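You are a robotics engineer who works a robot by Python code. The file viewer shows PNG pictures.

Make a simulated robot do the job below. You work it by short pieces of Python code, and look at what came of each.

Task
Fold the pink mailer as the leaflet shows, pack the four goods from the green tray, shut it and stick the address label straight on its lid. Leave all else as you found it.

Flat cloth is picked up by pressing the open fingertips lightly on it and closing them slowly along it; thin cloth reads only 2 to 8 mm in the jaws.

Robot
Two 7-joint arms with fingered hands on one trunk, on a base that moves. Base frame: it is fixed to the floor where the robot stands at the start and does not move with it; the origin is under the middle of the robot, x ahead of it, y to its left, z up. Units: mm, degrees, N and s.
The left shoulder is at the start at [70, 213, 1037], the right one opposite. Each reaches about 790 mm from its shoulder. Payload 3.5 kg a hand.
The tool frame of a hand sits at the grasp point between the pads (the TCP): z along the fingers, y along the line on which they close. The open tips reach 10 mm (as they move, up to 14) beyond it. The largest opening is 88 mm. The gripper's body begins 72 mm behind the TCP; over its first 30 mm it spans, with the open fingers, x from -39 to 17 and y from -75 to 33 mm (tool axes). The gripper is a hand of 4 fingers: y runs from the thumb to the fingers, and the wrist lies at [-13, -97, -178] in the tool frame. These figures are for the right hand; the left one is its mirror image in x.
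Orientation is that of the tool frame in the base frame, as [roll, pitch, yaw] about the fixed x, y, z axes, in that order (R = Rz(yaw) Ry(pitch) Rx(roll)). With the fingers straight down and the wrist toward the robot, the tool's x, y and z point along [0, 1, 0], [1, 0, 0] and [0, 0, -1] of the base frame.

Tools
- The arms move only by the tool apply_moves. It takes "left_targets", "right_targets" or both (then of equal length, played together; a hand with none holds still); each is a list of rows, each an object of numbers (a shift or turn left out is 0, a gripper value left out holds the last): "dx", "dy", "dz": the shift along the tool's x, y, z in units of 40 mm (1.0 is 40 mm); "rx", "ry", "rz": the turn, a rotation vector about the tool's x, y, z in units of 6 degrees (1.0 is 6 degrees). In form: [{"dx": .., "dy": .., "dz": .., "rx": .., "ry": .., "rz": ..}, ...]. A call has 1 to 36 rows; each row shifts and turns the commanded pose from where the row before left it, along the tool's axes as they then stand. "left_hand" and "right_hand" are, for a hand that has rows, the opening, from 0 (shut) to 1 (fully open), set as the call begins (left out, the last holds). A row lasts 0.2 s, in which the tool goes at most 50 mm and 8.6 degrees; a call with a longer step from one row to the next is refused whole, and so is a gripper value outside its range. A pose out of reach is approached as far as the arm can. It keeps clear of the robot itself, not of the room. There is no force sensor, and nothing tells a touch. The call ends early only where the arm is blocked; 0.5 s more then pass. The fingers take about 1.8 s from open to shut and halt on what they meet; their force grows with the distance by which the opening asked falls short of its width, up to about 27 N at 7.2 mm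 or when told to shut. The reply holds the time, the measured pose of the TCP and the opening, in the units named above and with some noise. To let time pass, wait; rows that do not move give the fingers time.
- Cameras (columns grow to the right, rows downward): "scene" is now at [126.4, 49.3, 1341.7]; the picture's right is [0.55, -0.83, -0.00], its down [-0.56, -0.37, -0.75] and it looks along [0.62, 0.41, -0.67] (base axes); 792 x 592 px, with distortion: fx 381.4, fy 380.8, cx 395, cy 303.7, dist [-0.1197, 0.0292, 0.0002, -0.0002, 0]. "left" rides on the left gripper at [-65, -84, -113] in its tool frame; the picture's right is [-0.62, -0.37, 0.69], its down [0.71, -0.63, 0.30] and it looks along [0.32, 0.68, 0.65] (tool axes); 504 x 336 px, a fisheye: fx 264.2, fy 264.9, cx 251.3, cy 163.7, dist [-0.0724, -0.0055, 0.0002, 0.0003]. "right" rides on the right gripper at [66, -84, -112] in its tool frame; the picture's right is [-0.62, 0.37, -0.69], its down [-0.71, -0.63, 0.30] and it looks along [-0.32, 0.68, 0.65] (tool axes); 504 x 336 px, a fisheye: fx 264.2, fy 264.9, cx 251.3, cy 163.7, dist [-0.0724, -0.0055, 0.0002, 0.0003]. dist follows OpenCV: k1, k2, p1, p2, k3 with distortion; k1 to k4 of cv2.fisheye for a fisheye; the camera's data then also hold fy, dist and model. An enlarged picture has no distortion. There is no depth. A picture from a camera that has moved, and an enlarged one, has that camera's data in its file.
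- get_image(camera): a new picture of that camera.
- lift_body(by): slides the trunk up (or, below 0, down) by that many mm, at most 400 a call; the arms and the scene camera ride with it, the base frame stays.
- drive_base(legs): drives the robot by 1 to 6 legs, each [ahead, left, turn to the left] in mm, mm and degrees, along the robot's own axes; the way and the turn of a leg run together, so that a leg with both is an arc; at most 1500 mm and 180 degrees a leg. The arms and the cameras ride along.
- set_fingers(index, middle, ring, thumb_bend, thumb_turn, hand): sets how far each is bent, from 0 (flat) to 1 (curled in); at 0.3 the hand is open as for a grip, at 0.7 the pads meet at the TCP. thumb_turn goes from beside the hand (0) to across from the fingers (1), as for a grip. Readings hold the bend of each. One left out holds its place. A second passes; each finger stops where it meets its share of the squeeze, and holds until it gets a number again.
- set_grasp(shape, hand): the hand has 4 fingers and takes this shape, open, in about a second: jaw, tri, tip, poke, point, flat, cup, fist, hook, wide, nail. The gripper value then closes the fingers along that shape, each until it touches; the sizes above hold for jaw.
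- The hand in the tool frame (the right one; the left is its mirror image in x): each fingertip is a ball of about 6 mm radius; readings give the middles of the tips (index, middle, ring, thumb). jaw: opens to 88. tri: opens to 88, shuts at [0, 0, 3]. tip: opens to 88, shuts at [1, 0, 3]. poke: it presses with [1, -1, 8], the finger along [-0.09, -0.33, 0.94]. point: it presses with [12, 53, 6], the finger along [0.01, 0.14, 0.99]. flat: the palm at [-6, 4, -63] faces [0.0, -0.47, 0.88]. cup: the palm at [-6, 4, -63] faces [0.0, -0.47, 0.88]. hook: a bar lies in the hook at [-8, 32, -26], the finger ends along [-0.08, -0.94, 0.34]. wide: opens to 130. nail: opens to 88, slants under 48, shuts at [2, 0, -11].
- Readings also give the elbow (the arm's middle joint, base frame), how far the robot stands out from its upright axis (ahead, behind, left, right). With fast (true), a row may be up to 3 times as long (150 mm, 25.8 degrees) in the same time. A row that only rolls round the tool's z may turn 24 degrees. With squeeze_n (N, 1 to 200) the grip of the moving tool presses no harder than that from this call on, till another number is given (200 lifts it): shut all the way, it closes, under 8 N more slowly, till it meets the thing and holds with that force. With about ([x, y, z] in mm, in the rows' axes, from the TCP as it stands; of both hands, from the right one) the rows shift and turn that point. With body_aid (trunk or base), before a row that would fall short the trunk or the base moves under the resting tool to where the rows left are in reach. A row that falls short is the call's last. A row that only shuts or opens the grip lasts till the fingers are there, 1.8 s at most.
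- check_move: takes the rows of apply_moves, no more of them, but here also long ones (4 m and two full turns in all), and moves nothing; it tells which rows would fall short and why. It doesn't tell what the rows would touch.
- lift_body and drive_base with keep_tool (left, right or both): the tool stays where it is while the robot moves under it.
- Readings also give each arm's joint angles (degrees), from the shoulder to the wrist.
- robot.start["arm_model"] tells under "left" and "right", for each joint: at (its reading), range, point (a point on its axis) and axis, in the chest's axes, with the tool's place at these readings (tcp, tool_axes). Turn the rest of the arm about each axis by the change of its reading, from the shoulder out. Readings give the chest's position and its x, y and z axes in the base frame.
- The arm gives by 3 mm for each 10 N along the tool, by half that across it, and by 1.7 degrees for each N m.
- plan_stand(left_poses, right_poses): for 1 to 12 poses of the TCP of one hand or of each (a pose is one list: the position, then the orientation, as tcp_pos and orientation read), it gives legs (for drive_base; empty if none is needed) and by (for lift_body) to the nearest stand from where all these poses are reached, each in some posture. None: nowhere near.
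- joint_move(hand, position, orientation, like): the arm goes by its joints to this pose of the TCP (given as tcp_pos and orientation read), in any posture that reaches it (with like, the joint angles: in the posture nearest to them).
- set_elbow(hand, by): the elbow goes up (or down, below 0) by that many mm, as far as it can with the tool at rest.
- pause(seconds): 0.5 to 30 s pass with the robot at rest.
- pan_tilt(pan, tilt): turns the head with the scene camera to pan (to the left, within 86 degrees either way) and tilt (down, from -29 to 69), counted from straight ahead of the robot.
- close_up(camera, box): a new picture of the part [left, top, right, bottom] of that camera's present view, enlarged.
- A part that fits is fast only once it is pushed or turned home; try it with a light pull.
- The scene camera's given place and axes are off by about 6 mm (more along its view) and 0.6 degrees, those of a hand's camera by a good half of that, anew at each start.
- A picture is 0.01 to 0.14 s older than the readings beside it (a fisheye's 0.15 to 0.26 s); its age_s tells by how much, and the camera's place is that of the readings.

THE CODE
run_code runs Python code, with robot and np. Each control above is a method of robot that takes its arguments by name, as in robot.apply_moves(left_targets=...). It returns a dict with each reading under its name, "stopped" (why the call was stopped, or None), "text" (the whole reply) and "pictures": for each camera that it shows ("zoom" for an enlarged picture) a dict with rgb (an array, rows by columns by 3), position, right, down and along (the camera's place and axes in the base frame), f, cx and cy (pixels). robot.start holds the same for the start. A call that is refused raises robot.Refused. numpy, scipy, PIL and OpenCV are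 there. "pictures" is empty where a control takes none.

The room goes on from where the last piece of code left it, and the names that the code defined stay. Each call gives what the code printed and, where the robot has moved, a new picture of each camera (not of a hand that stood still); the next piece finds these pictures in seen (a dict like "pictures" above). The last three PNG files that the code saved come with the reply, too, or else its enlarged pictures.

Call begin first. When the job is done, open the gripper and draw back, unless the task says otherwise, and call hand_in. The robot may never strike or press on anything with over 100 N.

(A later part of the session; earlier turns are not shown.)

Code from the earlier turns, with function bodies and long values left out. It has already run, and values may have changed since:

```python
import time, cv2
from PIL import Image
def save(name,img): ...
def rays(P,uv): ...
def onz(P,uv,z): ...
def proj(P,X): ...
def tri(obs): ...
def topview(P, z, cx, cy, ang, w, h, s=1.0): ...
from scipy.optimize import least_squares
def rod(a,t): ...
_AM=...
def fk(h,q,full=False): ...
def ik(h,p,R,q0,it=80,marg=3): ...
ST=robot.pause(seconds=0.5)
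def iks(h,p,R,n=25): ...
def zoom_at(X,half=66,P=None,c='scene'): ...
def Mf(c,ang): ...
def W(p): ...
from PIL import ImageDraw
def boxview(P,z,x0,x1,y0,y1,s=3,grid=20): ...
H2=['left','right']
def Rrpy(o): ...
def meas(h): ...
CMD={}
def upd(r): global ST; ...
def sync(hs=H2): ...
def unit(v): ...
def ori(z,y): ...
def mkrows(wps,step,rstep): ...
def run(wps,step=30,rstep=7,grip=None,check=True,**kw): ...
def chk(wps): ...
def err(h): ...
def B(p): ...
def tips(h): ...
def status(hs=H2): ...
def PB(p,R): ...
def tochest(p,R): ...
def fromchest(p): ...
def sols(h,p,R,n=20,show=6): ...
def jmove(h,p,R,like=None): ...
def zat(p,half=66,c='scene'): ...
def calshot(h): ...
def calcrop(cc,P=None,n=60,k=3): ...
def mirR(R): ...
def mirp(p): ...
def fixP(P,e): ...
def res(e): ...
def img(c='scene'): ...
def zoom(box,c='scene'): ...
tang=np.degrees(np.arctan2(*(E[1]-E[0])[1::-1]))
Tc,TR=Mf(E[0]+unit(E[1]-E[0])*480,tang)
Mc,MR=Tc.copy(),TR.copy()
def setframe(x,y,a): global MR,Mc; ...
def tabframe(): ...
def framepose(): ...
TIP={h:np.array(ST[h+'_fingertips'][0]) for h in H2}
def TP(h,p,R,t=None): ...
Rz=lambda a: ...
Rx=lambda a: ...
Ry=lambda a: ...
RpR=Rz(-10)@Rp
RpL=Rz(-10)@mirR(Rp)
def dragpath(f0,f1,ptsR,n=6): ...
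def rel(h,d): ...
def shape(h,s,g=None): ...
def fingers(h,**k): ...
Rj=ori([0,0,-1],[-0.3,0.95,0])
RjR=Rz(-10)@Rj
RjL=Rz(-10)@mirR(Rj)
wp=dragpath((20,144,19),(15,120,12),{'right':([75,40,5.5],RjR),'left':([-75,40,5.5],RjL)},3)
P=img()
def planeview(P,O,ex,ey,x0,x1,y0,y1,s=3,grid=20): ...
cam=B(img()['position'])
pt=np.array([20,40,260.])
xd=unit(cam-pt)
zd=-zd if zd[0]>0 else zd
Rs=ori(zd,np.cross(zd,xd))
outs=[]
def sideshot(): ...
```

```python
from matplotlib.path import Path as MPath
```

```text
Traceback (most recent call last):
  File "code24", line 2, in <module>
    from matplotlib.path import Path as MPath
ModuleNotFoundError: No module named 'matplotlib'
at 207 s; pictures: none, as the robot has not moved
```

```python
ZM=1.2
PAN={}
def addp(n,par,poly,hp=None,ha=None): PAN[n]=dict(par=par,poly=np.array(poly,float),hp=None if hp is None else np.array([*hp,ZM]),ha=None if ha is None else np.array([*ha,0.]))
addp('base',None,[(-117.5,-76.5),(117.5,-76.5),(117.5,76.5),(-117.5,76.5)])
addp('F','base',[(-115.5,-76.5),(-115.5,-153),(-11,-153),(-8,-145),(0,-142),(8,-145),(11,-153),(115.5,-153),(115.5,-76.5)],(0,-76.5),(-1,0))
addp('K','base',[(-115.5,76.5),(115.5,76.5),(115.5,153),(-115.5,153)],(0,76.5),(1,0))
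addp('Lid','K',[(-107.5,153),(107.5,153),(107.5,302),(-107.5,302)],(0,153),(1,0))
addp('T','Lid',[(-102.5,302),(102.5,302),(102.5,353),(96,367),(82,374),(-82,374),(-96,367),(-102.5,353)],(0,302),(1,0))
for s,n in [(1,'R'),(-1,'L')]:
    ear=[(115.5,80),(183,80),(187,83),(187,136),(163,149),(115.5,151)]
    addp('EF'+n,'F',[(s*x,-y) for x,y in ear],(s*115.5,0),(0,-s))
    addp('EK'+n,'K',[(s*x,y) for x,y in ear],(s*115.5,0),(0,-s))
    addp('S'+n,'base',[(s*117.5,-77.5),(s*195.5,-77.5),(s*195.5,77.5),(s*117.5,77.5)],(s*117.5,0),(0,-s))
    addp('P'+n,'S'+n,[(s*195.5,-73.5),(s*202,-73.5),(s*202,73.5),(s*195.5,73.5)],(s*195.5,0),(0,-s))
    addp('I'+n,'P'+n,[(s*x,y) for x,y in [(202,-73.5),(277,-70.5),(277,-55),(280,-53),(280,-27),(277,-25),(277,25),(280,27),(280,53),(277,55),(277,70.5),(202,73.5)]],(s*202,0),(0,-s))
    addp('W'+n,'Lid',[(s*x,y) for x,y in [(107.5,156),(122,160),(138,170),(158,192),(175,219),(175,272),(107.5,296)]],(s*107.5,0),(0,-s))
ANG={n:0. for n in PAN}
def ptf(n,A=None):
    A={**ANG,**(A or {})}; d=PAN[n]
    if d['par'] is None: return np.eye(3),np.zeros(3)
    R0,t0=ptf(d['par'],A); R=rod(d['ha'],np.radians(A[n])); return R0@R,t0+R0@(d['hp']-R@d['hp'])
def pp(n,x,y,off=0,A=None):
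    "point of panel n (flat coords), off>0 = inner side"
    R,t=ptf(n,A); return R@np.array([x,y,ZM+off])+t
def ppoly(n,A=None,off=1.1):
    R,t=ptf(n,A); q=PAN[n]['poly']; return np.c_[q,np.full(len(q),ZM+off)]@R.T+t
def overlay(P,A=None,k=1,names=None,col=(0,255,255)):
    I=cv2.resize(np.ascontiguousarray(P['rgb']),None,fx=k,fy=k,interpolation=cv2.INTER_CUBIC)
    for n in (names or PAN):
        q=ppoly(n,A); q2=np.roll(q,-1,0); pts=np.concatenate([np.linspace(a,b,6)[:-1] for a,b in zip(q,q2)])
        uv=(proj(P,W(pts))+0.5)*k-0.5
        if (uv<-5000).any(): continue
        cv2.polylines(I,[np.round(uv*16).astype(np.int32)],True,col,1,cv2.LINE_AA,4)
    return I
def fitbox(obs,free,pose=True):
    "obs: list of (P,uv,panel,x,y[,off])"
    f0=np.array(framepose()); x0=np.r_[f0 if pose else [],[ANG[n] for n in free]]; k=3 if pose else 0
    def rs(x):
        if pose: setframe(*x[:3])
        A=dict(zip(free,x[k:])); return np.concatenate([proj(o[0],W(pp(o[2],o[3],o[4],o[5] if len(o)>5 else 1.1,A)))[0]-np.array(o[1]) for o in obs])
    s=least_squares(rs,x0); rs(s.x); ANG.update(dict(zip(free,map(float,s.x[k:]))))
    print('pose',np.array(framepose()),{n:round(ANG[n],1) for n in free},'res',s.fun.reshape(-1,2).round(1).tolist())
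# hand model (right hand)
MCP=[(3,25,-68),(-10,27,-66),(-24,25,-68)]; CMC=(3,-24,-78)
CH={'open':[[(4,37,-31),(4,44,-11),(4,49,2)],[(-9,52,-35),(-9,54,-11),(-9,50,3)],[(-23,50,-38),(-23,53,-14),(-23,50,0)],[(1,-36,-43),(0,-47,-17),(0,-50,1)]],
'shut':[[(5,21,-29),(5,13,-8),(5,6,3)],[(-9,31,-25),(-9,17,-5),(-9,6,3)],[(-23,29,-29),(-23,17,-9),(-23,6,0)],[(1,-25,-42),(0,-16,-14),(0,-7,3)]],
'poke':[[(3,11,-31),(2,4,-10),(2,-1,2)],[(-9,26,-25),(-8,2,-25),(-8,-3,-40)],[(-23,24,-29),(-22,2,-31),(-21,-6,-47)],[(4,-36,-45),(5,-20,-22),(6,-3,-33)]],
'point':[[(9,44,-35),(11,50,-14),(12,52,0)],[(-9,15,-27),(-9,-5,-33),(-8,-6,-48)],[(-23,14,-31),(-22,-6,-38),(-21,-8,-52)],[(10,-14,-44),(13,7,-25),(15,26,-23)]],
'flat':[[(7,55,-46),(9,69,-28),(10,79,-17)],[(-9,60,-43),(-9,78,-26),(-9,89,-16)],[(-26,56,-46),(-27,72,-30),(-27,82,-20)],[(28,7,-63),(32,34,-48),(32,48,-39)]]}
def chain(sh):
    if isinstance(sh,str): return np.array(CH[sh],float)
    if isinstance(sh,(int,float)): return np.array(CH['shut'])*(1-sh)+np.array(CH['open'])*sh
    return np.array(sh,float)
def hspheres(h,sh):
    c=chain(sh); S=[]; N=[]
    def cap(a,b,ra,rb,nm,n=4):
        for t in np.linspace(0,1,n+1)[1:]: S.append([*(np.array(a)*(1-t)+np.array(b)*t),ra*(1-t)+rb*t]); N.append(nm)
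    for i,nm in enumerate(['idx','mid','ring']):
        S.append([*MCP[i],7]); N.append('mcp'); cap(MCP[i],c[i][0],6.5,7,nm+'1'); cap(c[i][0],c[i][1],7,6.5,nm+'2',3); cap(c[i][1],c[i][2],6.5,6,nm+'tip',2)
    cap(CMC,c[3][0],12,10.5,'th1'); cap(c[3][0],c[3][1],8,7.5,'th2',3); cap(c[3][1],c[3][2],7,6.5,'thtip',2)
    for x in (-2,-13,-24):
        for y,z,r in [(15,-70,11),(-5,-79,14),(-25,-90,18),(-42,-98,20)]: S.append([x,y,z,r]); N.append('palm')
    for a in np.radians(np.arange(0,360,30)): S.append([-13+22*np.cos(a),-50+22*np.sin(a)*0.8,-115-22*np.sin(a)*0.6,13]); N.append('flange')
    S+= [[-13,-70,-143,26],[-13,-97,-178,36],[70,-88,-119,20],[40,-70,-120,12]]; N+=['neck','wrist','cam','cam']
    S=np.array(S,float)
    if h=='left': S[:,0]*=-1
    return S,N
def polydist(q,pts):
    a=q; b=np.roll(q,-1,0); ab=b-a; ap=pts[:,None,:]-a[None]; t=np.clip((ap*ab).sum(-1)/(ab*ab).sum(-1),0,1)
    d=np.linalg.norm(ap-t[...,None]*ab,axis=-1).min(1)
    cr=((a[:,1]>pts[:,1:2])!=(b[:,1]>pts[:,1:2]))&(pts[:,0:1]<a[:,0]+(pts[:,1:2]-a[:,1])*ab[:,0]/np.where(ab[:,1]==0,1e-9,ab[:,1]))
    return np.where(cr.sum(1)%2==1,0,d)
OBST={'bottleBrown':((-275,372),35,75),'bottleCream':((-315,445),38,75),'bottleBlack':((278,377),38,75)}
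def world_spheres(h,pose,sh):
    S,N=hspheres(h,sh); return pose[0]+S[:,:3]@pose[1].T,S[:,3],N
def clear(h,pose,sh,A=None,thr=8,other=None):
    Xw,r,N=world_spheres(h,pose,sh); X=B(Xw); out={}
    for n in PAN:
        R,t=ptf(n,A); L=(X-t)@R; d=np.hypot(polydist(PAN[n]['poly'],L[:,:2]),L[:,2]-ZM)-r-1.1; i=d.argmin()
        if d[i]<thr: out[n]=(N[i],round(d[i],1))
    Xt=(Xw-Tc)@TR
    def boxd(lo,hi): 
        q=np.maximum(np.array(lo)-Xt,Xt-np.array(hi)); return np.linalg.norm(np.maximum(q,0),axis=1)+np.minimum(q.max(1),0)-r
    for nm,lo,hi in [('table',(-480,0,-30),(670,1300,0)),('tray',(335,80,0),(665,390,25)),('leaflet',(215,410,0),(660,620,300))]:
        d=boxd(lo,hi); i=d.argmin()
        if d[i]<(thr if nm=='table' else 25): out[nm]=(N[i],round(d[i],1))
    for nm,(c_,rr,hh) in OBST.items():
        d=np.hypot(np.maximum(np.linalg.norm(Xt[:,:2]-c_,axis=1)-rr,0),np.maximum(Xt[:,2]-hh,0))-r; i=d.argmin()
        if d[i]<25: out[nm]=(N[i],round(d[i],1))
    if other is not None:
        Y,r2,N2=world_spheres(*other); D=np.linalg.norm(Xw[:,None]-Y[None],axis=-1)-r[:,None]-r2[None]; i,j=np.unravel_index(D.argmin(),D.shape)
        if D[i,j]<30: out['otherhand']=(N[i],N2[j],round(D[i,j],1))
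    return {k:tuple(float(x) if not isinstance(x,str) else x for x in v) for k,v in out.items()}
shape('right','jaw',1)
run({'right':[PB([270,60,200],ori([0,0,-1],[-0.4,0.9,0]))]})
setframe(20,141,17)
def look(half=150,p=(0,60,20)): return zat(p,half)
Z=look(); save('a.png',overlay(Z,k=1.5))
```

```text
at 213 s; pictures: scene, right, a.png
```

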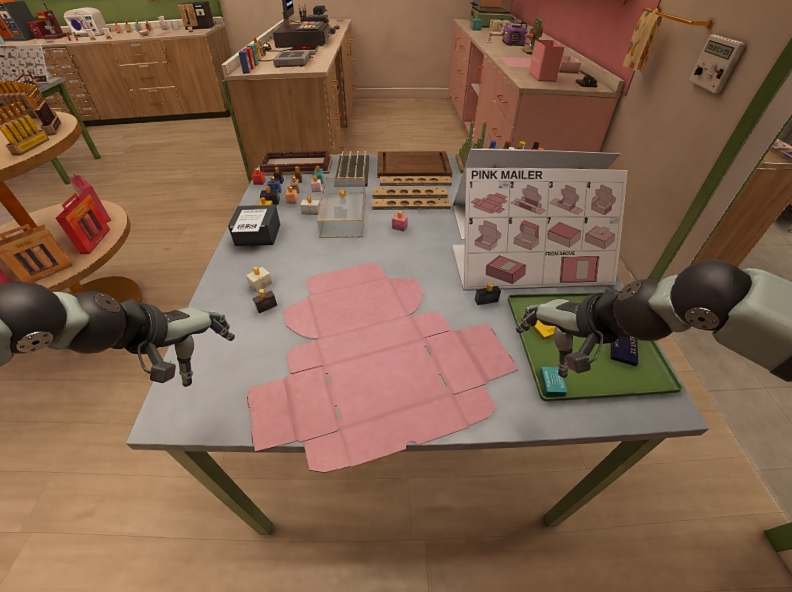

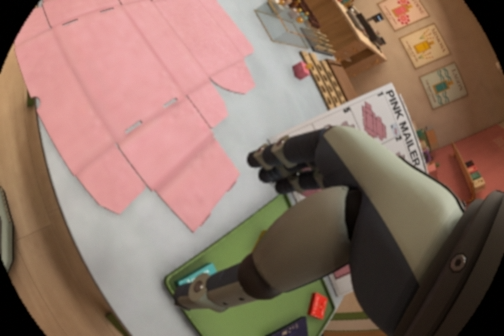

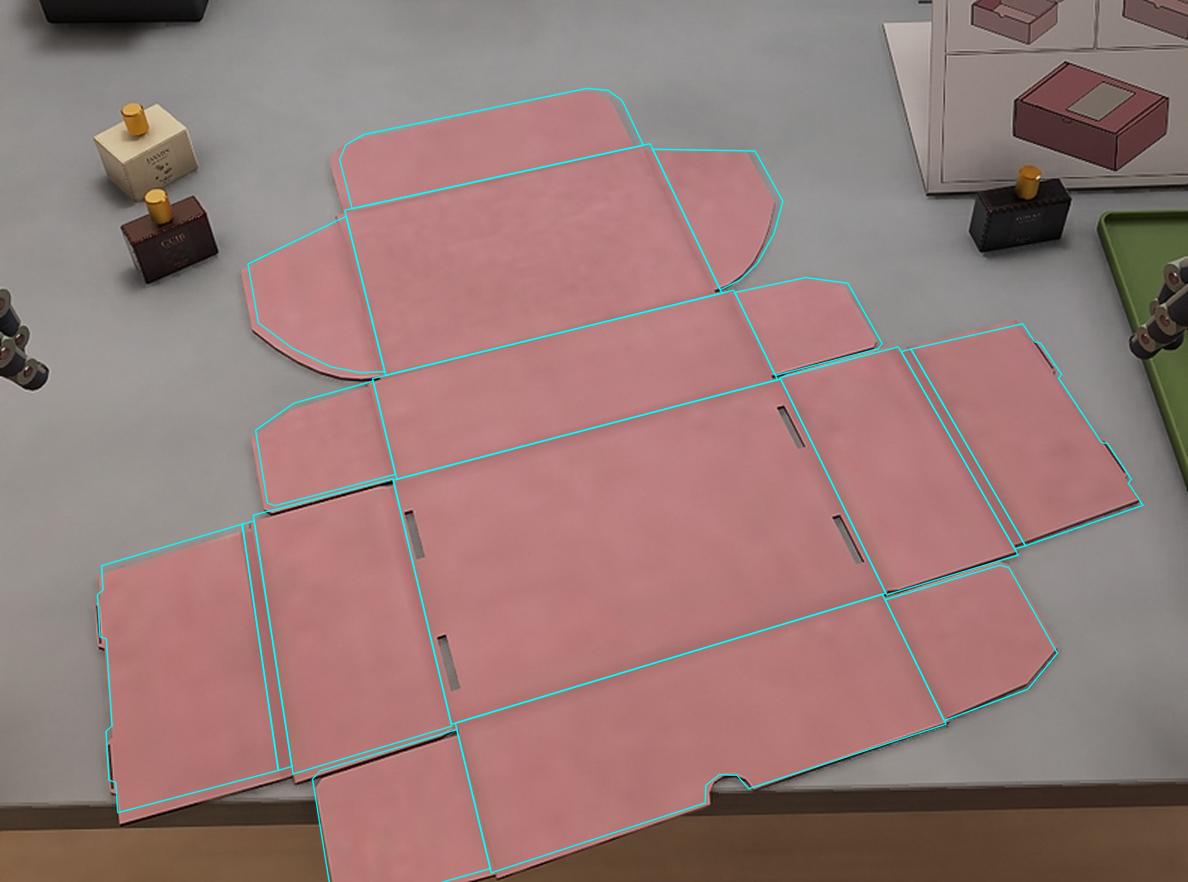

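```python
from scipy.optimize import minimize
def pinkmask(I):
    I=cv2.GaussianBlur(np.asarray(I,np.float32),(0,0),0.8); R,G,Bc=I[...,0],I[...,1],I[...,2]
    return ((R-G)>0.19*R)&(Bc>G-0.075*R)&(R>45)
def armspheres(h):
    pose=meas(h); Xw,r,N=world_spheres(h,pose,'open'); 
    tp=pose[0]+np.array(ST[h+'_fingertips'])@pose[1].T
    pts=fromchest(fk(h,ST[h+'_joint angles'],True)[2])
    ex=[np.linspace(pts[i],pts[i+1],10) for i in (2,3,4)]
    return np.r_[Xw,tp,np.concatenate(ex)],np.r_[r+10,[20]*4,[58]*30]
def validmask(P):
    Hh,Wd=P['rgb'].shape[:2]; m=np.ones((Hh,Wd),np.uint8)
    for h in H2:
        X,r=armspheres(h); uv=proj(P,X); d=(X-P['position'])@P['along']
        for (u,v),rr,dd in zip(uv,r,d):
            if dd>60 and abs(u)<5000 and abs(v)<5000: cv2.circle(m,(int(u),int(v)),int(rr*P['f']/dd*1.1),0,-1)
    return m>0
def rmask(P,A=None):
    m=np.zeros(P['rgb'].shape[:2],np.uint8)
    for n in PAN:
        for off in (1.1,-1.1):
            uv=proj(P,W(ppoly(n,A,off))); cv2.fillPoly(m,[np.round(np.clip(uv,-3000,3000)*16).astype(np.int32)],255,cv2.LINE_8,4)
    return m>0
def autofit(P,free=(),pose=True,scan=None):
    pk=pinkmask(P['rgb']); 
    if 'valid' not in P: P['valid']=validmask(P)
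    val=P['valid']|pk
    f0=np.array(framepose()); k=3 if pose else 0; free=list(free)
    def cost(x):
        if pose: setframe(*x[:3])
        return np.count_nonzero((rmask(P,dict(zip(free,x[k:])))^pk)&val)
    x=np.r_[f0 if pose else [],[ANG[n] for n in free]]; best=cost(x)
    for sc in (scan or [8,4,2,1,0.5,0.25]):
        for rep in range(8):
            imp=False
            for i in range(len(x)):
                st=sc*([1,1,0.3][i] if i<k else 1.5)
                for sg in (1,-1):
                    y=x.copy(); y[i]+=sg*st; c_=cost(y)
                    while c_<best:
                        x,best,imp=y,c_,True; y=x.copy(); y[i]+=sg*st; c_=cost(y)
            if not imp: break
    cost(x); ANG.update(dict(zip(free,map(float,x[k:]))))
    print('pose',np.array(framepose()),{n:round(ANG[n],1) for n in free},'cost',best)
t0=time.time(); autofit(Z); print(time.time()-t0)
save('a.png',np.hstack([overlay(Z),np.dstack([pinkmask(Z['rgb'])*255,rmask(Z)*255,Z['valid']*100]).astype(np.uint8)]))
def hori(axis,back):
    "orientation from the hand's long axis and the direction of its back"
    Rh=ori(axis,back); a=np.radians(37); return Rh@Rx(37)
print(hori([0,1,0],[0,0,1])@np.array([0,0.604,0.797]))
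def pathik(h,poses,q0=None,verbose=True):
    q=np.array(ST[h+'_joint angles'] if q0 is None else q0); out=[]
    for p,R in poses:
        q,e=ik(h,*tochest(p,R),q); m=_AM[h]['rng']; out.append((e,np.min(np.minimum(q-m[:,0],m[:,1]-q))))
        if verbose: print('  ik e %.1f marg %.0f'%out[-1],q,'elb',B(fromchest(fk(h,q,True)[2][3])))
    return out
tf=chain('flat')[1,2]*[-1,1,1]
for pitch in (10,30,45):
  for yaw in (-17,-40):
    Rl=Rz(yaw)@Rx(-pitch)@hori([0,1,0],[0,0,1])
    ps=TP('left',[-90,-135,-9],Rl,tf); print(pitch,yaw,clear('left',ps,'flat'))
    sols('left',B(ps[0]),Rl,12,2)
```

```text
pose [ 19.5 139.5  18. ] {} cost 8950
1.067152500152588
[0. 1. 0.]
10 -17 {'F': ('mid2', 2.8), 'EFL': ('ring2', 4.1)}
left 5 [  -2.9   13.   101.5   86.1  -78.5    6.6 -163. ] elbow [-390.1 -409.    80.7]
10 -40 {'F': ('mid2', 2.6), 'EFL': ('ring2', 3.2)}
left 8 [  20.8   33.1   69.7   94.   -76.2   13.6 -144.8] elbow [-454.1 -288.4  126.1]
left 4 [  24.1   32.    64.3   93.2  -79.6   16.1 -143.4] elbow [-445.7 -278.   128.2]
30 -17 {'F': ('mid2', -4.1), 'EFL': ('ring2', -3.1)}
left 10 [ 67.3   9.   39.6 115.2   2.9 105.1 -36.5] elbow [-290.5 -155.6  240. ]
left 10 [ 69.7   5.6  33.8 115.1  -9.  105.2 -41.9] elbow [-274.4 -155.2  249.3]
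30 -40 {'F': ('mid2', -5.3), 'EFL': ('ring2', -6.6)}
left 12 [ 83.7 -11.3  12.6 120.6  23.9  95.8   6.4] elbow [-196.9 -166.5  314.8]
left 11 [ 72.8   3.7  32.9 117.   73.1 100.8  28.8] elbow [-263.4 -152.2  263.6]
45 -17 {'F': ('ring2', -6.3), 'EFL': ('ring2', -4.5)}
left 19 [ 59.3  25.8  59.3 124.   -4.9  96.1 -66. ] elbow [-375.1 -160.7  220.6]
left 18 [ 66.8  19.2  44.9 123.4 -31.3  96.9 -77.6] elbow [-340.6 -147.4  242.9]
45 -40 {'F': ('ring2', -6.3), 'EFL': ('ring2', -6.3)}
left 16 [  79.6   20.3   19.5  127.7  -59.    70.6 -101.4] elbow [-349.7 -126.8  296.9]
left 16 [  62.4   36.2   41.5  127.8  -58.    66.  -125.9] elbow [-431.2 -161.6  239.5]
at 213 s; pictures: a.png
```

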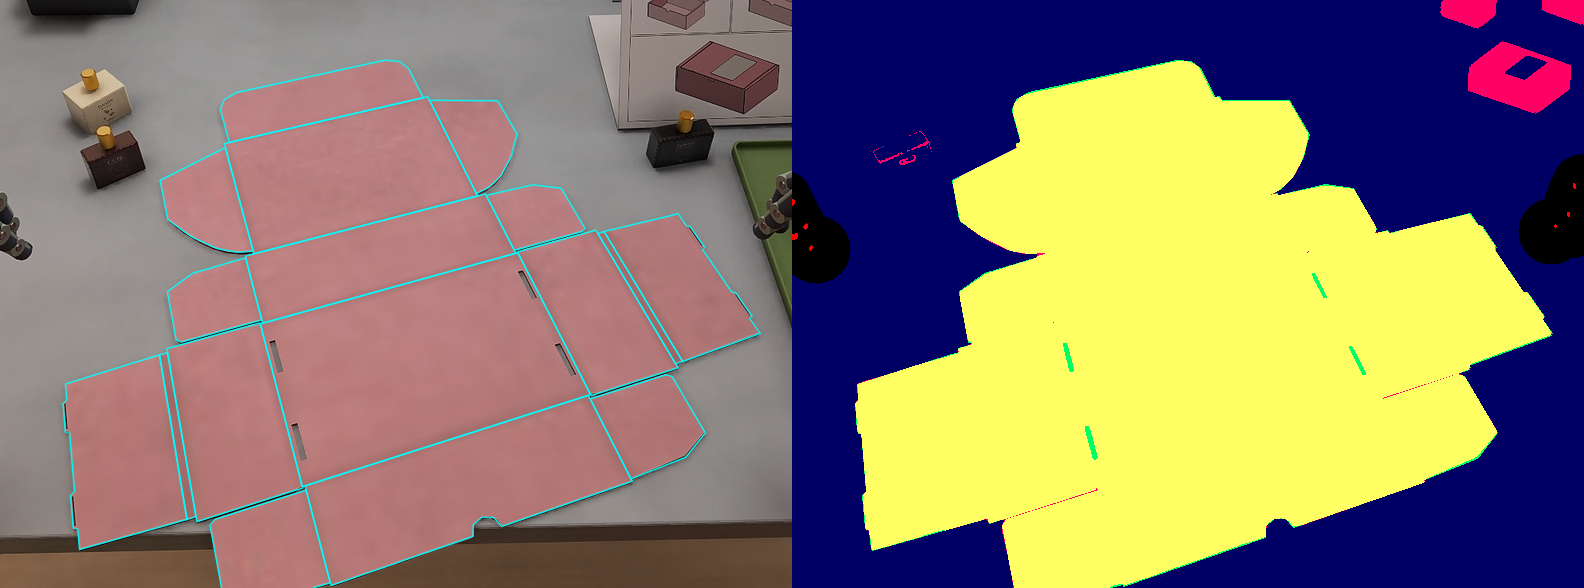

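```python
def tipl(h,sh,i=0): return chain(sh)[i,2]*([-1,1,1] if h=='left' else [1,1,1])
RH=ori([0,0,-1],[-0.5,0.87,0]); t0_=np.array([0,0,2.5])
hold=TP('right',[75,35,6.5],RH,t0_)
run({'right':[TP('right',[75,35,60],RH,t0_),TP('right',[75,35,15],RH,t0_)]}); run({'right':[hold]},step=4)
shape('left','flat'); print(ST['left_fingertips'])
tf=np.array(ST['left_fingertips'][1])
def Rfl(pitch,yaw): return Rz(yaw)@Rx(-pitch)@hori([0,1,0],[0,0,1])
def fpose(th,r=57,x=-80): return TP('left',pp('F',x,-76.5-r,-7.1,{'F':th}),Rfl(27+max(th,0)*0.15,-12),tf)
pre=[TP('left',[-120,-150,130],Rfl(40,-20),tf),TP('left',[-90,-178,20],Rfl(27,-12),tf),TP('left',[-88,-175,-25],Rfl(27,-12),tf),TP('left',[-80,-134,-25],Rfl(27,-12),tf)]
for p in pre: print(clear('left',p,'flat',other=('right',hold,'open')))
for th in (0,15,30,60,90,120,135): print(th,clear('left',fpose(th),'flat',{'F':th},other=('right',hold,'open')),clear('right',hold,'open',{'F':th},thr=-0.5))
print(chk({'left':pre+[fpose(t) for t in (0,30,60,90,120)]})); status()
```

```text
[[-8.8, 77.2, -15.3], [9.0, 85.2, -12.1], [27.0, 79.0, -17.2], [-40.3, 42.6, -36.7]]
{}
{}
{}
{'F': ('ring2', 6.1), 'table': ('midtip', 5.0)}
0 {'F': ('midtip', -7.2), 'EFL': ('ring2', 6.6), 'table': ('midtip', 4.5)} {'base': ('idxtip', -1.3), 'K': ('midtip', -2.3)}
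15 {'F': ('ring2', -7.3), 'EFL': ('ring2', 6.3)} {'base': ('idxtip', -1.3), 'K': ('midtip', -2.3)}
30 {'F': ('midtip', -5.4), 'EFL': ('ring2', 7.0)} {'base': ('idxtip', -1.3), 'K': ('midtip', -2.3)}
60 {'F': ('midtip', -4.5)} {'base': ('idxtip', -1.3), 'K': ('midtip', -2.3)}
90 {'F': ('midtip', -2.8)} {'base': ('idxtip', -1.3), 'K': ('midtip', -2.3)}
120 {'F': ('midtip', -0.5)} {'base': ('idxtip', -1.3), 'K': ('midtip', -2.3)}
135 {'F': ('midtip', 0.7)} {'base': ('idxtip', -1.3), 'K': ('midtip', -2.3)}
left hand would fall short: row 1, 2, 3, 4, 5, 6, 7, 8 (row 1: joint 4 at its end (1 is at the shoulder); short by 163.0 mm and 14.0 degrees; another posture of the arm reaches the last pose; with body_aid the robot looks for a place from which the rows are in reach)
left fingertips at the last pose, as now bent (base frame): [[1094.0, -92.0, 919.0], [1073.0, -91.0, 920.0], [1060.0, -108.0, 922.0], [1132.0, -107.0, 938.0]]
left tcp [-290.3    9.7  197.5] err [ 0.1 -0.9 -2.5] [-0.1 -0.2  0.2] gap 0.0 bend [0.03, 0.04, 0.03, 0.34, 0.22] 
   q [152.1  56.1  17.8 116.5  29.4  -3.3 -60.5] elb [-541.  -238.1  516.1] 
   tips [[-232.3, 61.5, 213.0], [-240.3, 79.3, 209.7], [-257.9, 86.7, 214.7], [-232.0, 14.7, 234.4]]
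right tcp [77.2 37.4 11. ] err [2.2 2.4 2. ] [ 0.3 -0.2 -0.1] gap 80.3 bend [0.3, 0.3, 0.3, 0.35, 0.97] 
   q [ 84.6  12.3  61.8  52.6  24.6 -12.5 -85.6] elb [ 184.4 -292.4  335.7] 
   tips [[47.7, 78.0, 8.8], [60.3, 84.9, 8.4], [71.8, 93.3, 11.1], [101.5, -6.1, 9.6]]
at 220 s; pictures: scene, right, left
```

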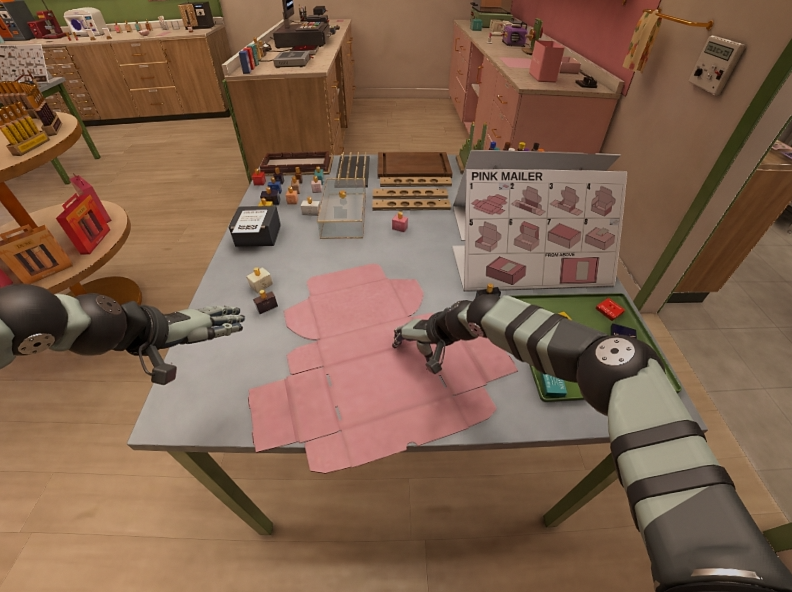

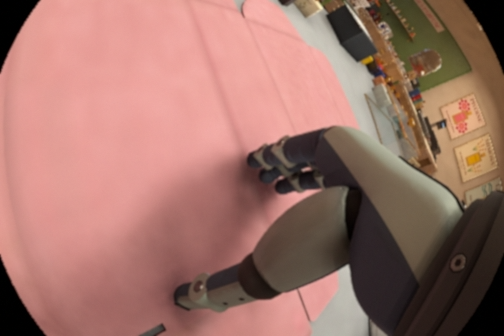

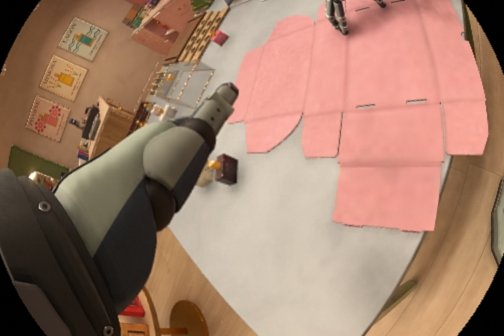

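```python
def ikopt(h,p,R,q0,n=25):
    "ik, then slide in the null space toward mid-range"
    m=_AM[h]['rng']; q,e=ik(h,p,R,q0)
    for k in range(n):
        pp_,RR,pts,ax=fk(h,q,True); J=np.r_[np.cross(ax,pp_-pts).T,200*ax.T]; nv=np.linalg.svd(J)[2][-1]
        g=np.exp(-(q-m[:,0])/12)-np.exp(-(m[:,1]-q)/12); s=g@nv/(np.abs(g).sum()+1e-6)
        if abs(s)<0.04: break
        q2,e2=ik(h,p,R,q+nv*np.clip(s*12,-5,5),it=10)
        if e2>max(e,0.5)+0.2: break
        q,e=q2,e2
    return q,e,np.min(np.minimum(q-m[:,0],m[:,1]-q))
QN={'left':np.array([100,25,40,95,15,20,-40.]),'right':np.array([100,25,40,95,15,20,-40.])}
def pathmarg(h,poses,shift=(0,0,0),seeds=None,show=False):
    best=None; sh=TR@np.array(shift,float)
    for q in (seeds or [QN[h],QN[h]*[1,1,1,1,1,1,-3],QN[h]*[1,1,1,1,1,1,3],np.array([50,30,70,100,-30,50,-100.])]):
        ms=[]; qs=[]
        for i,(p,R) in enumerate(poses):
            q,e,mg=ikopt(h,*tochest(p-sh,R),q,20 if i==0 else 5); ms.append(mg if e<1 else -e); qs.append(q)
            if e>=1: break
        if best is None or min(ms)>min(best[0]): best=(ms,qs)
    if show:
        for m_,q in zip(*best): print('  %.0f'%m_,q,'elb',B(fromchest(fk(h,q,True)[2][3])+sh))
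    return best
t0=time.time()
for name,mk,t in [('palmdown',lambda y:Rfl(30,y),tf),('palmup',lambda y:Rz(y)@ori([0,1,0],[0,0,-1]),[9,17,4]),('palmup15',lambda y:Rz(y)@Rx(-15)@ori([0,1,0],[0,0,-1]),[9,6,4])]:
    for yaw in (0,-20,-45):
        ps=[TP('left',pp('F',-80,-133,-7,{'F':th}),mk(yaw),t) for th in (-15,45,90,125)]
        print(name,yaw,[round(min(pathmarg('left',ps,s)[0])) for s in [(0,0,0),(0,-100,0),(0,-100,-100),(100,-80,0)]])
print(time.time()-t0)
```

```text
palmdown 0 [-16, 13, 3, 15]
palmdown -20 [11, 30, 19, 24]
palmdown -45 [17, 31, 16, 27]
palmup 0 [4, 20, 7, 24]
palmup -20 [22, 37, 8, 26]
palmup -45 [18, 34, 23, 28]
palmup15 0 [8, 13, 13, 17]
palmup15 -20 [11, 10, 6, 25]
palmup15 -45 [19, 39, 29, 30]
13.79194712638855
at 220 s; pictures: none, as the robot has not moved
```

```python
def drive(ahead=0,left=0,turn=0):
    upd(robot.drive_base(legs=[[float(ahead),float(left),float(turn)]])); upd(robot.pause(seconds=1.0)); sync()
    print('robot in table frame',TR.T@(np.array(ST['chest position'])-Tc),ST['robot x, y, heading'][2]-tang-90)
run({'right':[rel('right',[30,0,110])]})
drive(-70,0,1.4)
Z=look(140,(0,40,20)); autofit(Z)
RH=ori([0,0,-1],[-0.45,0.89,0])
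hold=TP('right',[70,22,6.5],RH,t0_)
def fpose(th,r=57,x=-82): return TP('left',pp('F',x,-76.5-r,-7.1,{'F':th}),Rfl(27+max(th,0)*0.15,-20),tf)
pre=[TP('left',[-130,-150,110],Rfl(45,-35),tf),TP('left',[-95,-180,20],Rfl(27,-20),tf),TP('left',[-95,-175,-25],Rfl(27,-20),tf),TP('left',[-82,-134,-25],Rfl(27,-20),tf)]
print(chk({'left':pre+[fpose(t) for t in (0,30,60,90,120)]}))
print(chk({'right':[hold]}))
pathmarg('left',pre,show=True);
```

```text
robot in table frame [  22.9 -501.5  378.8] 0.2228671463613523
pose [ 19.7 139.5  18.1] {} cost 4415
left hand would fall short: row 2, 3, 4, 5, 6 (row 2: the arm would meet the robot's body; short by 93.0 mm and 17.0 degrees; another posture of the arm reaches the last pose; with body_aid the robot looks for a place from which the rows are in reach)
left fingertips at the last pose, as now bent (base frame): [[1091.0, -96.0, 921.0], [1071.0, -95.0, 917.0], [1056.0, -108.0, 923.0], [1127.0, -117.0, 938.0]]
every row is in reach
right fingertips at the last pose, as now bent (base frame): [[1083.0, 76.0, 868.0], [1087.0, 89.0, 867.0], [1091.0, 102.0, 870.0], [1178.0, 46.0, 869.0]]
  -2 [ 86.5  33.8  75.8 141.   81.   59.2  -1.4] elb [-432.1 -190.5  355.5]
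at 228 s; pictures: scene, right, left, 244_zoom.png
```

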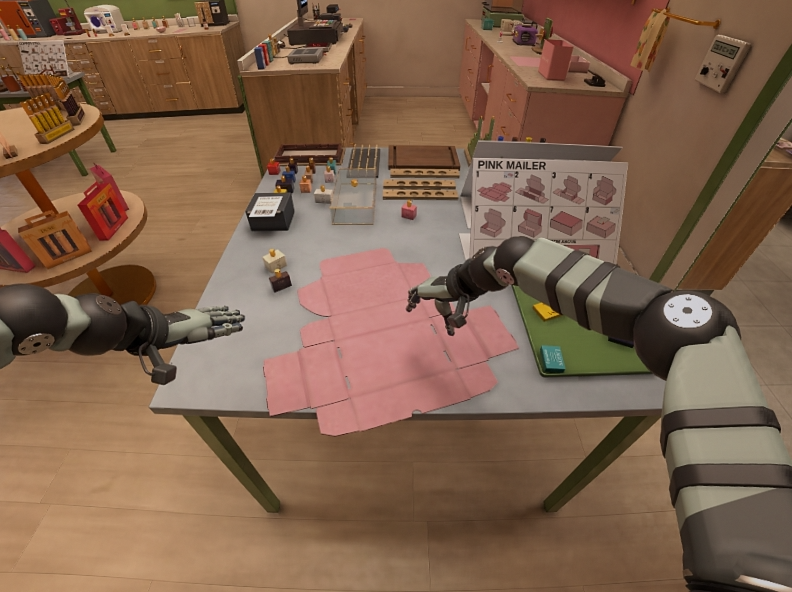

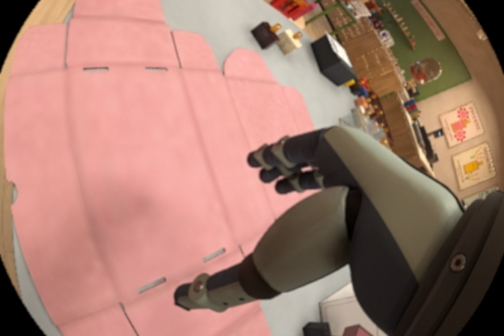

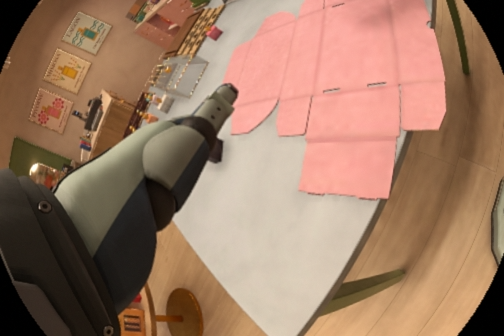

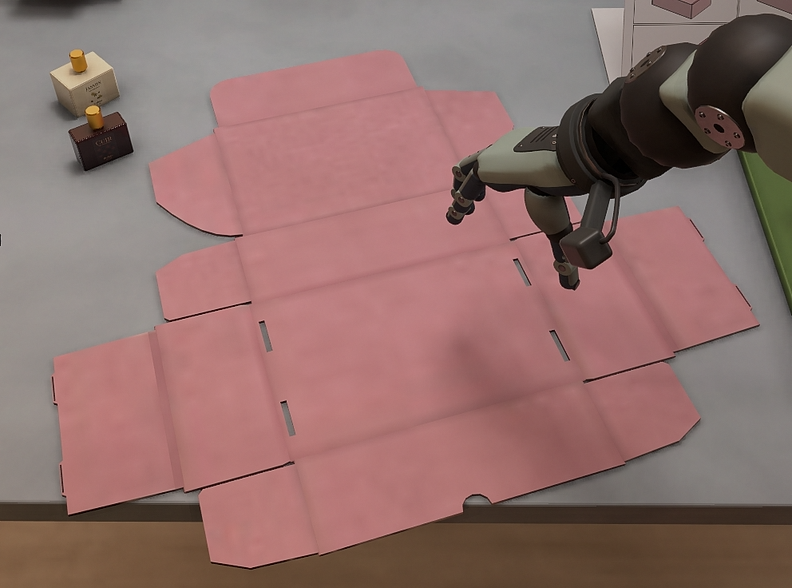

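```python
def short(t): return ' | '.join(l[:260] for l in t.split('\n') if 'fingertips' not in l)
for yaw in (-20,-35,-50):
  for pit in (27,37):
    def fpose(th,r=57,x=-82): return TP('left',pp('F',x,-76.5-r,-7.1,{'F':th}),Rfl(pit+max(th,0)*0.1,yaw),tf)
    pre=[TP('left',[-110,-140,60],Rfl(50,yaw-10),tf),TP('left',[-95,-175,15],Rfl(pit,yaw),tf),TP('left',[-95,-175,-25],Rfl(pit,yaw),tf),TP('left',[-82,-134,-25],Rfl(pit,yaw),tf)]
    ps=pre+[fpose(t) for t in (0,30,60,90,120)]
    print(yaw,pit,short(chk({'left':ps})),np.round(pathmarg('left',ps)[0]))
status(['left'])
```

```text
-20 27 left hand would fall short: row 2, 3, 4, 5, 6 (row 2: joint 2, 5 at its end (1 is at the shoulder); short by 47.0 mm and 13.0 degrees; another posture of the arm reaches the last pose; with body_aid the robot looks for a place from which the rows are in reach) [12. 10. 15. 24. 23. 24. 28. 28. 32.]
-20 37 left hand would fall short: row 2, 3 (row 2: joint 2, 5 at its end (1 is at the shoulder); short by 22.0 mm and 5.0 degrees; another posture of the arm reaches the last pose; with body_aid the robot looks for a place from which the rows are in reach) [12. 20. 24. 32. 30. 27. 24. 26. 15.]
-35 27 every row is in reach [13.  8.  8. 11. 11. 16. 24. 25. 29.]
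-35 37 every row is in reach [13. 19. 21. 29. 29. 23. 22. 25. 31.]
-50 27 every row is in reach [17. 27. 36. 41. 37. 29. 25. 27. 32.]
-50 37 every row is in reach [17. 20. 28. 33. 30. 24. 23. 27. 34.]
left tcp [-323.6  -57.2  198.7] err [0. 0. 0.] [0. 0. 0.] gap 0.0 bend [0.01, 0.01, 0.0, 0.7, 0.0] 
   q [152.2  56.2  17.8 116.6  29.5  -3.3 -60.5] elb [-571.8 -311.4  518. ] 
   tips [[-265.8, -2.7, 217.4], [-274.6, 14.2, 211.5], [-291.6, 23.4, 219.1], [-266.4, -42.6, 239.3]]
at 234 s; pictures: scene
```

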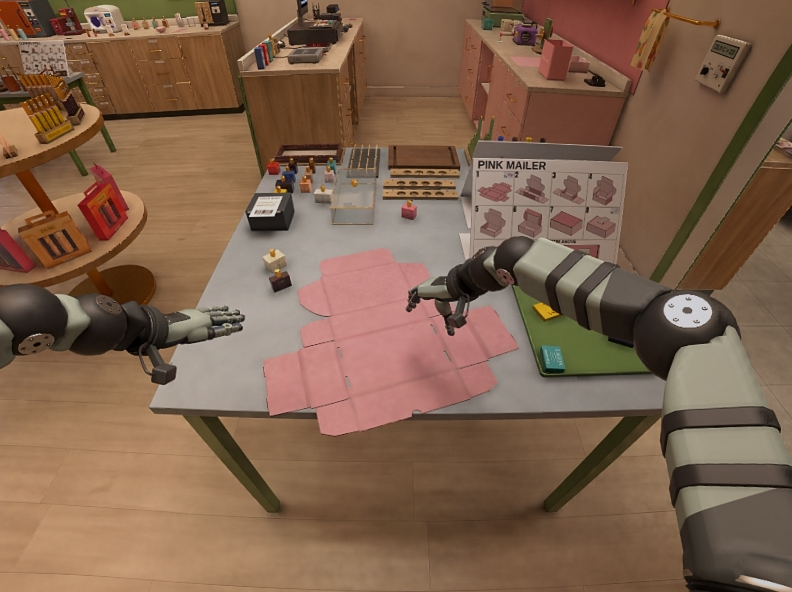

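```python
tf=np.array(ST['left_fingertips'][1]); print(ST['left_fingertips'])
pit,yaw=33,-35
def fpose(th,r=58,x=-70): return TP('left',pp('F',x,-76.5-r,-7.1,{'F':th}),Rfl(pit+max(th,0)*0.1,yaw),tf)
pre=[TP('left',[-110,-140,60],Rfl(50,yaw-10),tf),TP('left',[-90,-178,15],Rfl(pit,yaw),tf),TP('left',[-90,-175,-27],Rfl(pit,yaw),tf),TP('left',[-70,-136,-27],Rfl(pit,yaw),tf)]
for p in pre+[fpose(0)]: print(clear('left',p,'flat'))
print(short(chk({'left':pre+[fpose(t) for t in (0,30,60,90,120)]})))
run({'right':[TP('right',[70,22,60],RH,t0_),TP('right',[70,22,15],RH,t0_)]}); run({'right':[hold]},step=4)
run({'left':pre[:2]}); run({'left':pre[2:]},step=12); status()
run({'left':[fpose(t) for t in range(0,61,10)]},step=6); status()
Z=look(140,(0,20,20)); save('a.png',overlay(Z,{'F':60}))
```

```text
[[-8.7, 79.0, -18.5], [9.0, 86.1, -12.7], [27.8, 82.1, -20.4], [-34.2, 48.2, -40.4]]
{}
{}
{}
{'F': ('ring1', 1.1), 'EFL': ('ring1', 5.7), 'table': ('midtip', 4.0)}
{'F': ('midtip', -7.2), 'table': ('midtip', 2.5)}
every row is in reach
left tcp [-109.  -205.9  -68.7] err [-2.4 -2.  -0.3] [0.1 0.2 0.3] gap 0.0 bend [0.01, 0.01, 0.0, 0.7, 0.0] 
   q [ 82.4   1.6  15.4 107.3 -34.9  75.4 -58.3] elb [-289.3 -207.4  315.4] 
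   tips [[-61.2, -155.8, -25.2], [-72.6, -137.9, -27.3], [-91.7, -132.5, -21.4], [-62.8, -199.6, -14.4]]
right tcp [71.8 25.1 10. ] err [1.8 3.1 1. ] [ 0.8  0.2 -0. ] gap 80.4 bend [0.3, 0.3, 0.3, 0.35, 0.97] 
   q [ 78.   -3.6  27.7  15.6  -2.  -35.9 -52. ] elb [  84.1 -337.7  293.3] 
   tips [[44.4, 67.1, 8.4], [57.1, 73.5, 7.3], [69.2, 81.2, 10.6], [93.8, -19.7, 8.1]]
left tcp [-111.5 -185.4   15.7] err [-2.8 -2.6  1. ] [-0.1 -0.1 -0.1] gap 0.0 bend [0.01, 0.01, 0.01, 0.7, 0.0] 
   q [ 80.2  33.3  56.4 121.8   7.1  66.7 -65.3] elb [-436.2 -199.   318.3] 
   tips [[-61.6, -132.7, 50.9], [-72.6, -114.3, 48.8], [-91.5, -109.5, 54.6], [-62.3, -174.7, 66.6]]
right tcp [70.  27.6 17.7] err [0.  5.6 8.7] [ 0.8 -0.2 -0.6] gap 78.4 bend [0.3, 0.29, 0.3, 0.38, 0.96] 
   q [ 79.3  -3.6  27.4  16.9  -1.4 -35.5 -51.4] elb [  83.5 -334.7  297.2] 
   tips [[43.1, 69.9, 15.9], [56.5, 78.2, 15.4], [68.1, 83.7, 18.2], [89.2, -17.0, 15.9]]
at 249 s; pictures: scene, right, left, a.png
```

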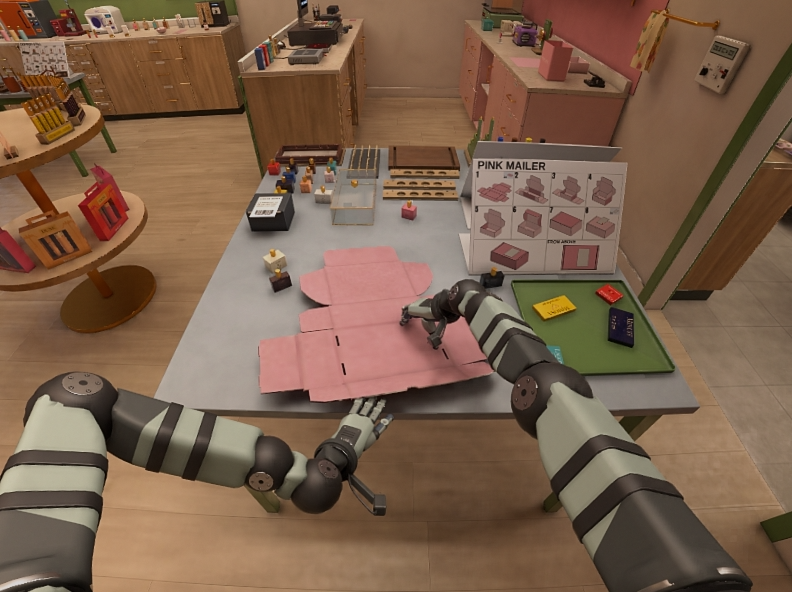

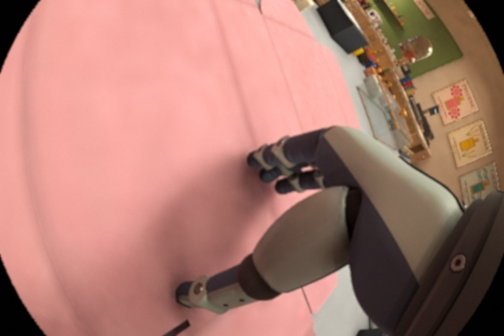

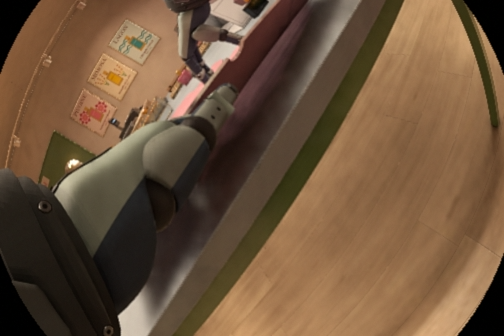

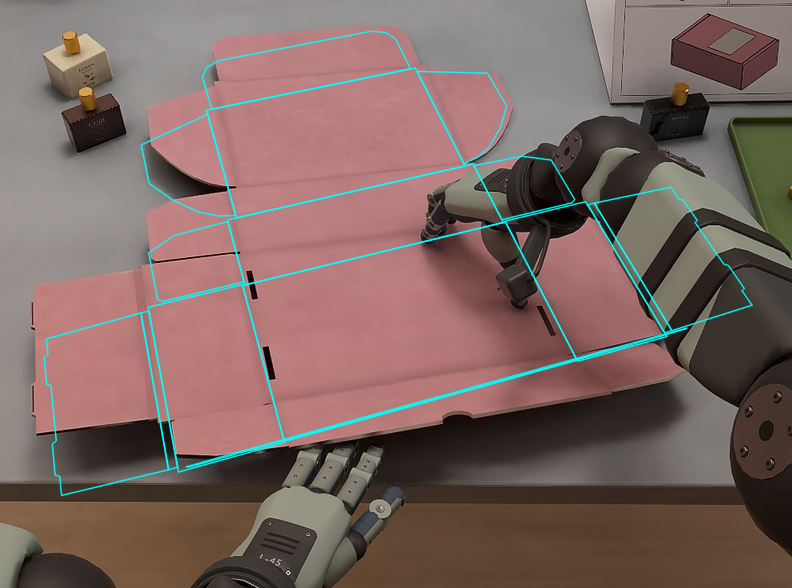

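```python
print(ST['text'])
upd(robot.pause(seconds=1)); status()
Z=look(140,(0,20,20)); Z2=zat((-150,-40,20),66)
zl=zoom([150,0,400,170],'left')
```

```text
time: 248.3
left_tcp_pos: [1141.0, -211.6, 876.7]
left_orientation: [166.0, 0.1, -172.0]
left_finger_gap: 0.0
left_shape: flat
left_bend: [0.01, 0.01, 0.01, 0.7, 0.0]
left_fingertips: [[-10.6, 78.2, -16.8], [9.0, 86.1, -12.7], [27.2, 80.8, -20.0], [-34.2, 48.2, -40.4]]
left_joint angles: [80.2, 33.3, 56.4, 121.8, 7.1, 66.7, -65.3]
left_elbow: [913.3, -443.5, 1179.3]
right_tcp_pos: [1127.9, 68.0, 878.7]
right_orientation: [179.4, 0.5, -110.7]
right_finger_gap: 78.4
right_shape: jaw
right_bend: [0.3, 0.29, 0.3, 0.38, 0.96]
right_fingertips: [[5.5, 49.8, 2.3], [-10.1, 51.3, 2.9], [-23.0, 51.2, 0.2], [2.5, -48.5, 1.3]]
right_joint angles: [79.3, -3.6, 27.4, 16.9, -1.4, -35.5, -51.4]
right_elbow: [1385.4, -187.3, 1158.2]
left joints allow a turn about the tool's z of: [170.0, -70.0]
trunk travel left (down, up): [-802.0, 38.0]
robot x, y, heading: [1369.7, -582.0, 115.3]
stands out: [756.0, 265.0, 429.0, 269.0]
chest position: [1371.6, -580.9, 1239.1]
chest axes: [[-0.428, 0.9038, -0.0016], [-0.9038, -0.4281, -0.0011], [-0.0017, 0.001, 1.0]]
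head pan, tilt: [0.0, 45.0]
left tcp [-110.5 -185.    15.1] err [-1.7 -2.3  0.4] [-0.2  0.  -0. ] gap 0.0 bend [0.01, 0.0, 0.0, 0.7, 0.0] 
   q [ 80.   33.5  56.8 121.7   7.7  66.6 -65. ] elb [-436.2 -199.   318.3] 
   tips [[-61.1, -131.4, 51.5], [-71.2, -113.6, 48.8], [-89.7, -108.6, 55.1], [-61.2, -174.1, 65.9]]
right tcp [70.2 27.9 17.9] err [0.2 5.9 8.9] [ 0.9 -0.1 -0.4] gap 77.1 bend [0.3, 0.3, 0.3, 0.38, 0.97] 
   q [ 79.3  -3.5  27.5  17.   -1.6 -35.5 -51.6] elb [  86.5 -330.9  299.8] 
   tips [[43.1, 70.1, 16.2], [55.2, 76.7, 15.4], [68.0, 84.0, 18.6], [91.3, -14.9, 16.6]]
at 254 s; pictures: scene, 266_zoom.png, 268_zoom.png, 269_zoom.png
```

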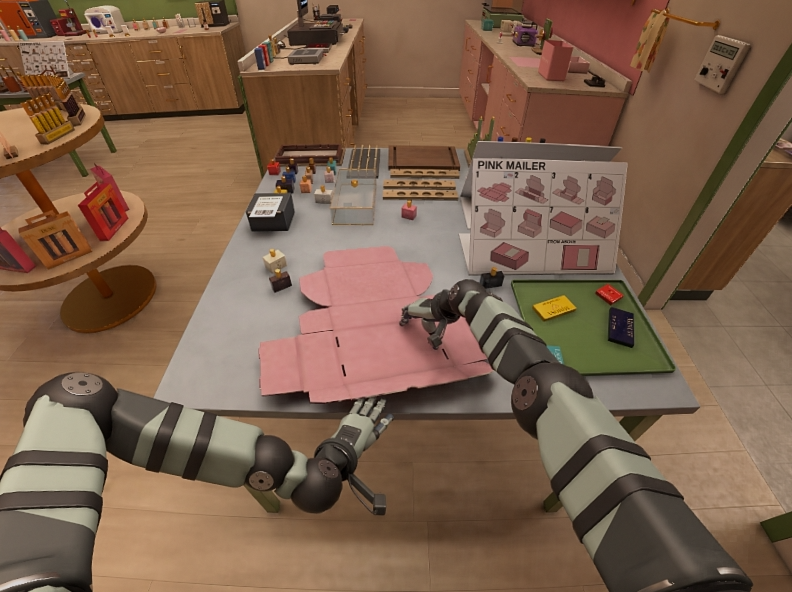

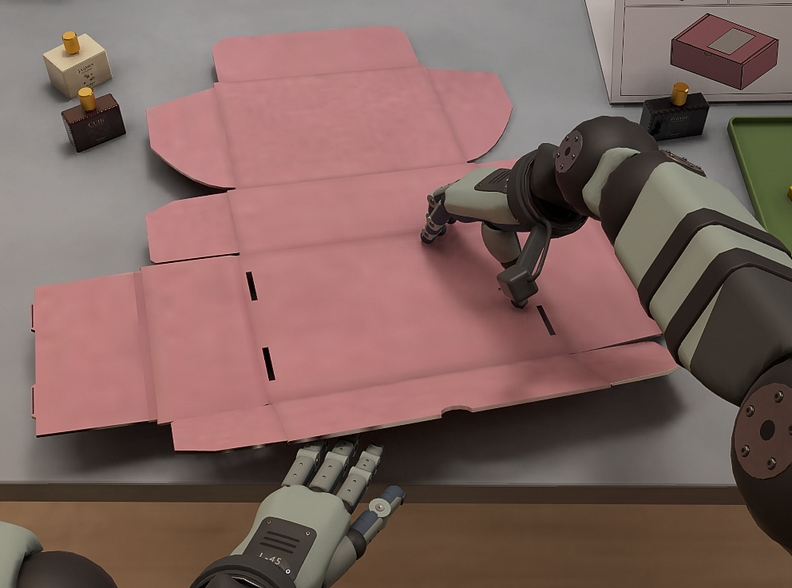

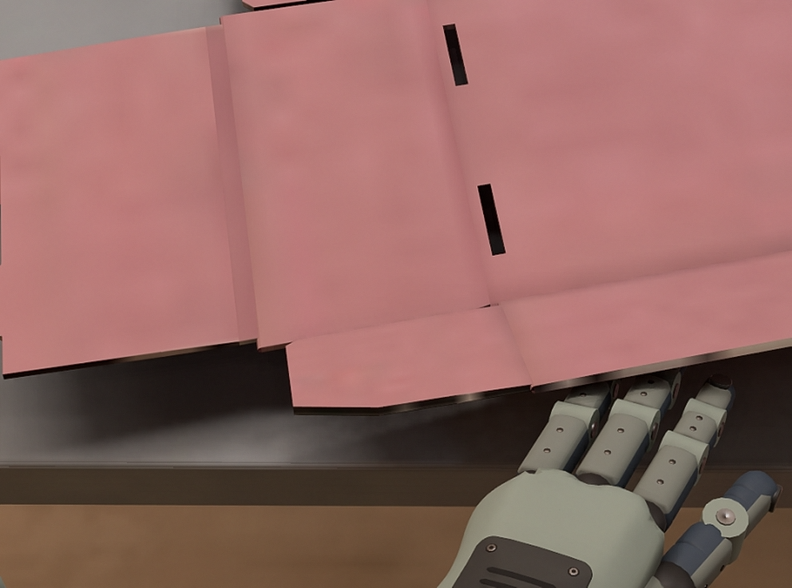

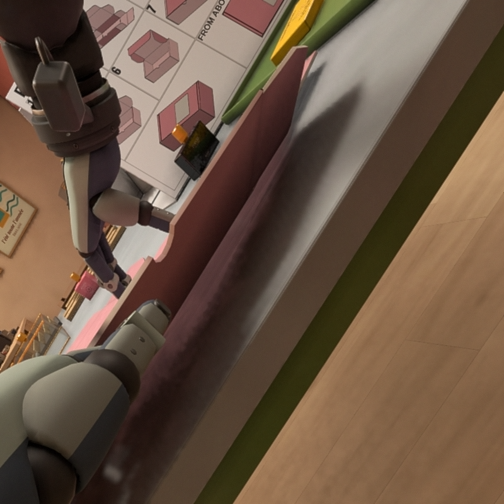

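```python
run({'left':[fpose(t) for t in (50,40,30,20)]},step=6); status()
Z=look(140,(0,20,20)); ANG['F']=25; autofit(Z,['F']); save('a.png',overlay(Z))
zl=zoom([150,0,400,170],'left'); save('b.png',zl['rgb'])
```

```text
left tcp [-108.7 -203.1  -23.6] err [-1.3 -0.7  0.7] [-0.1 -0.   0.2] gap 0.0 bend [0.01, 0.01, 0.0, 0.7, 0.0] 
   q [ 87.3  12.3  25.8 116.9 -27.9  73.4 -65.1] elb [-335.6 -192.7  337.3] 
   tips [[-62.2, -151.7, 16.8], [-70.9, -133.0, 15.4], [-89.4, -126.2, 24.3], [-61.6, -195.1, 29.7]]
right tcp [70.1 24.5 12. ] err [0.1 2.5 3. ] [ 0.7  0.2 -0.2] gap 75.7 bend [0.3, 0.32, 0.3, 0.38, 0.97] 
   q [ 78.8  -3.3  27.5  17.2  -2.  -35.2 -51.9] elb [  88.2 -334.3  295.8] 
   tips [[42.9, 66.6, 10.3], [56.9, 72.0, 8.5], [67.8, 80.6, 12.5], [90.2, -17.0, 10.6]]
pose [ 14.7 144.2  15.4] {'F': 27.6} cost 6744
at 261 s; pictures: scene, right, left, a.png, b.png
```

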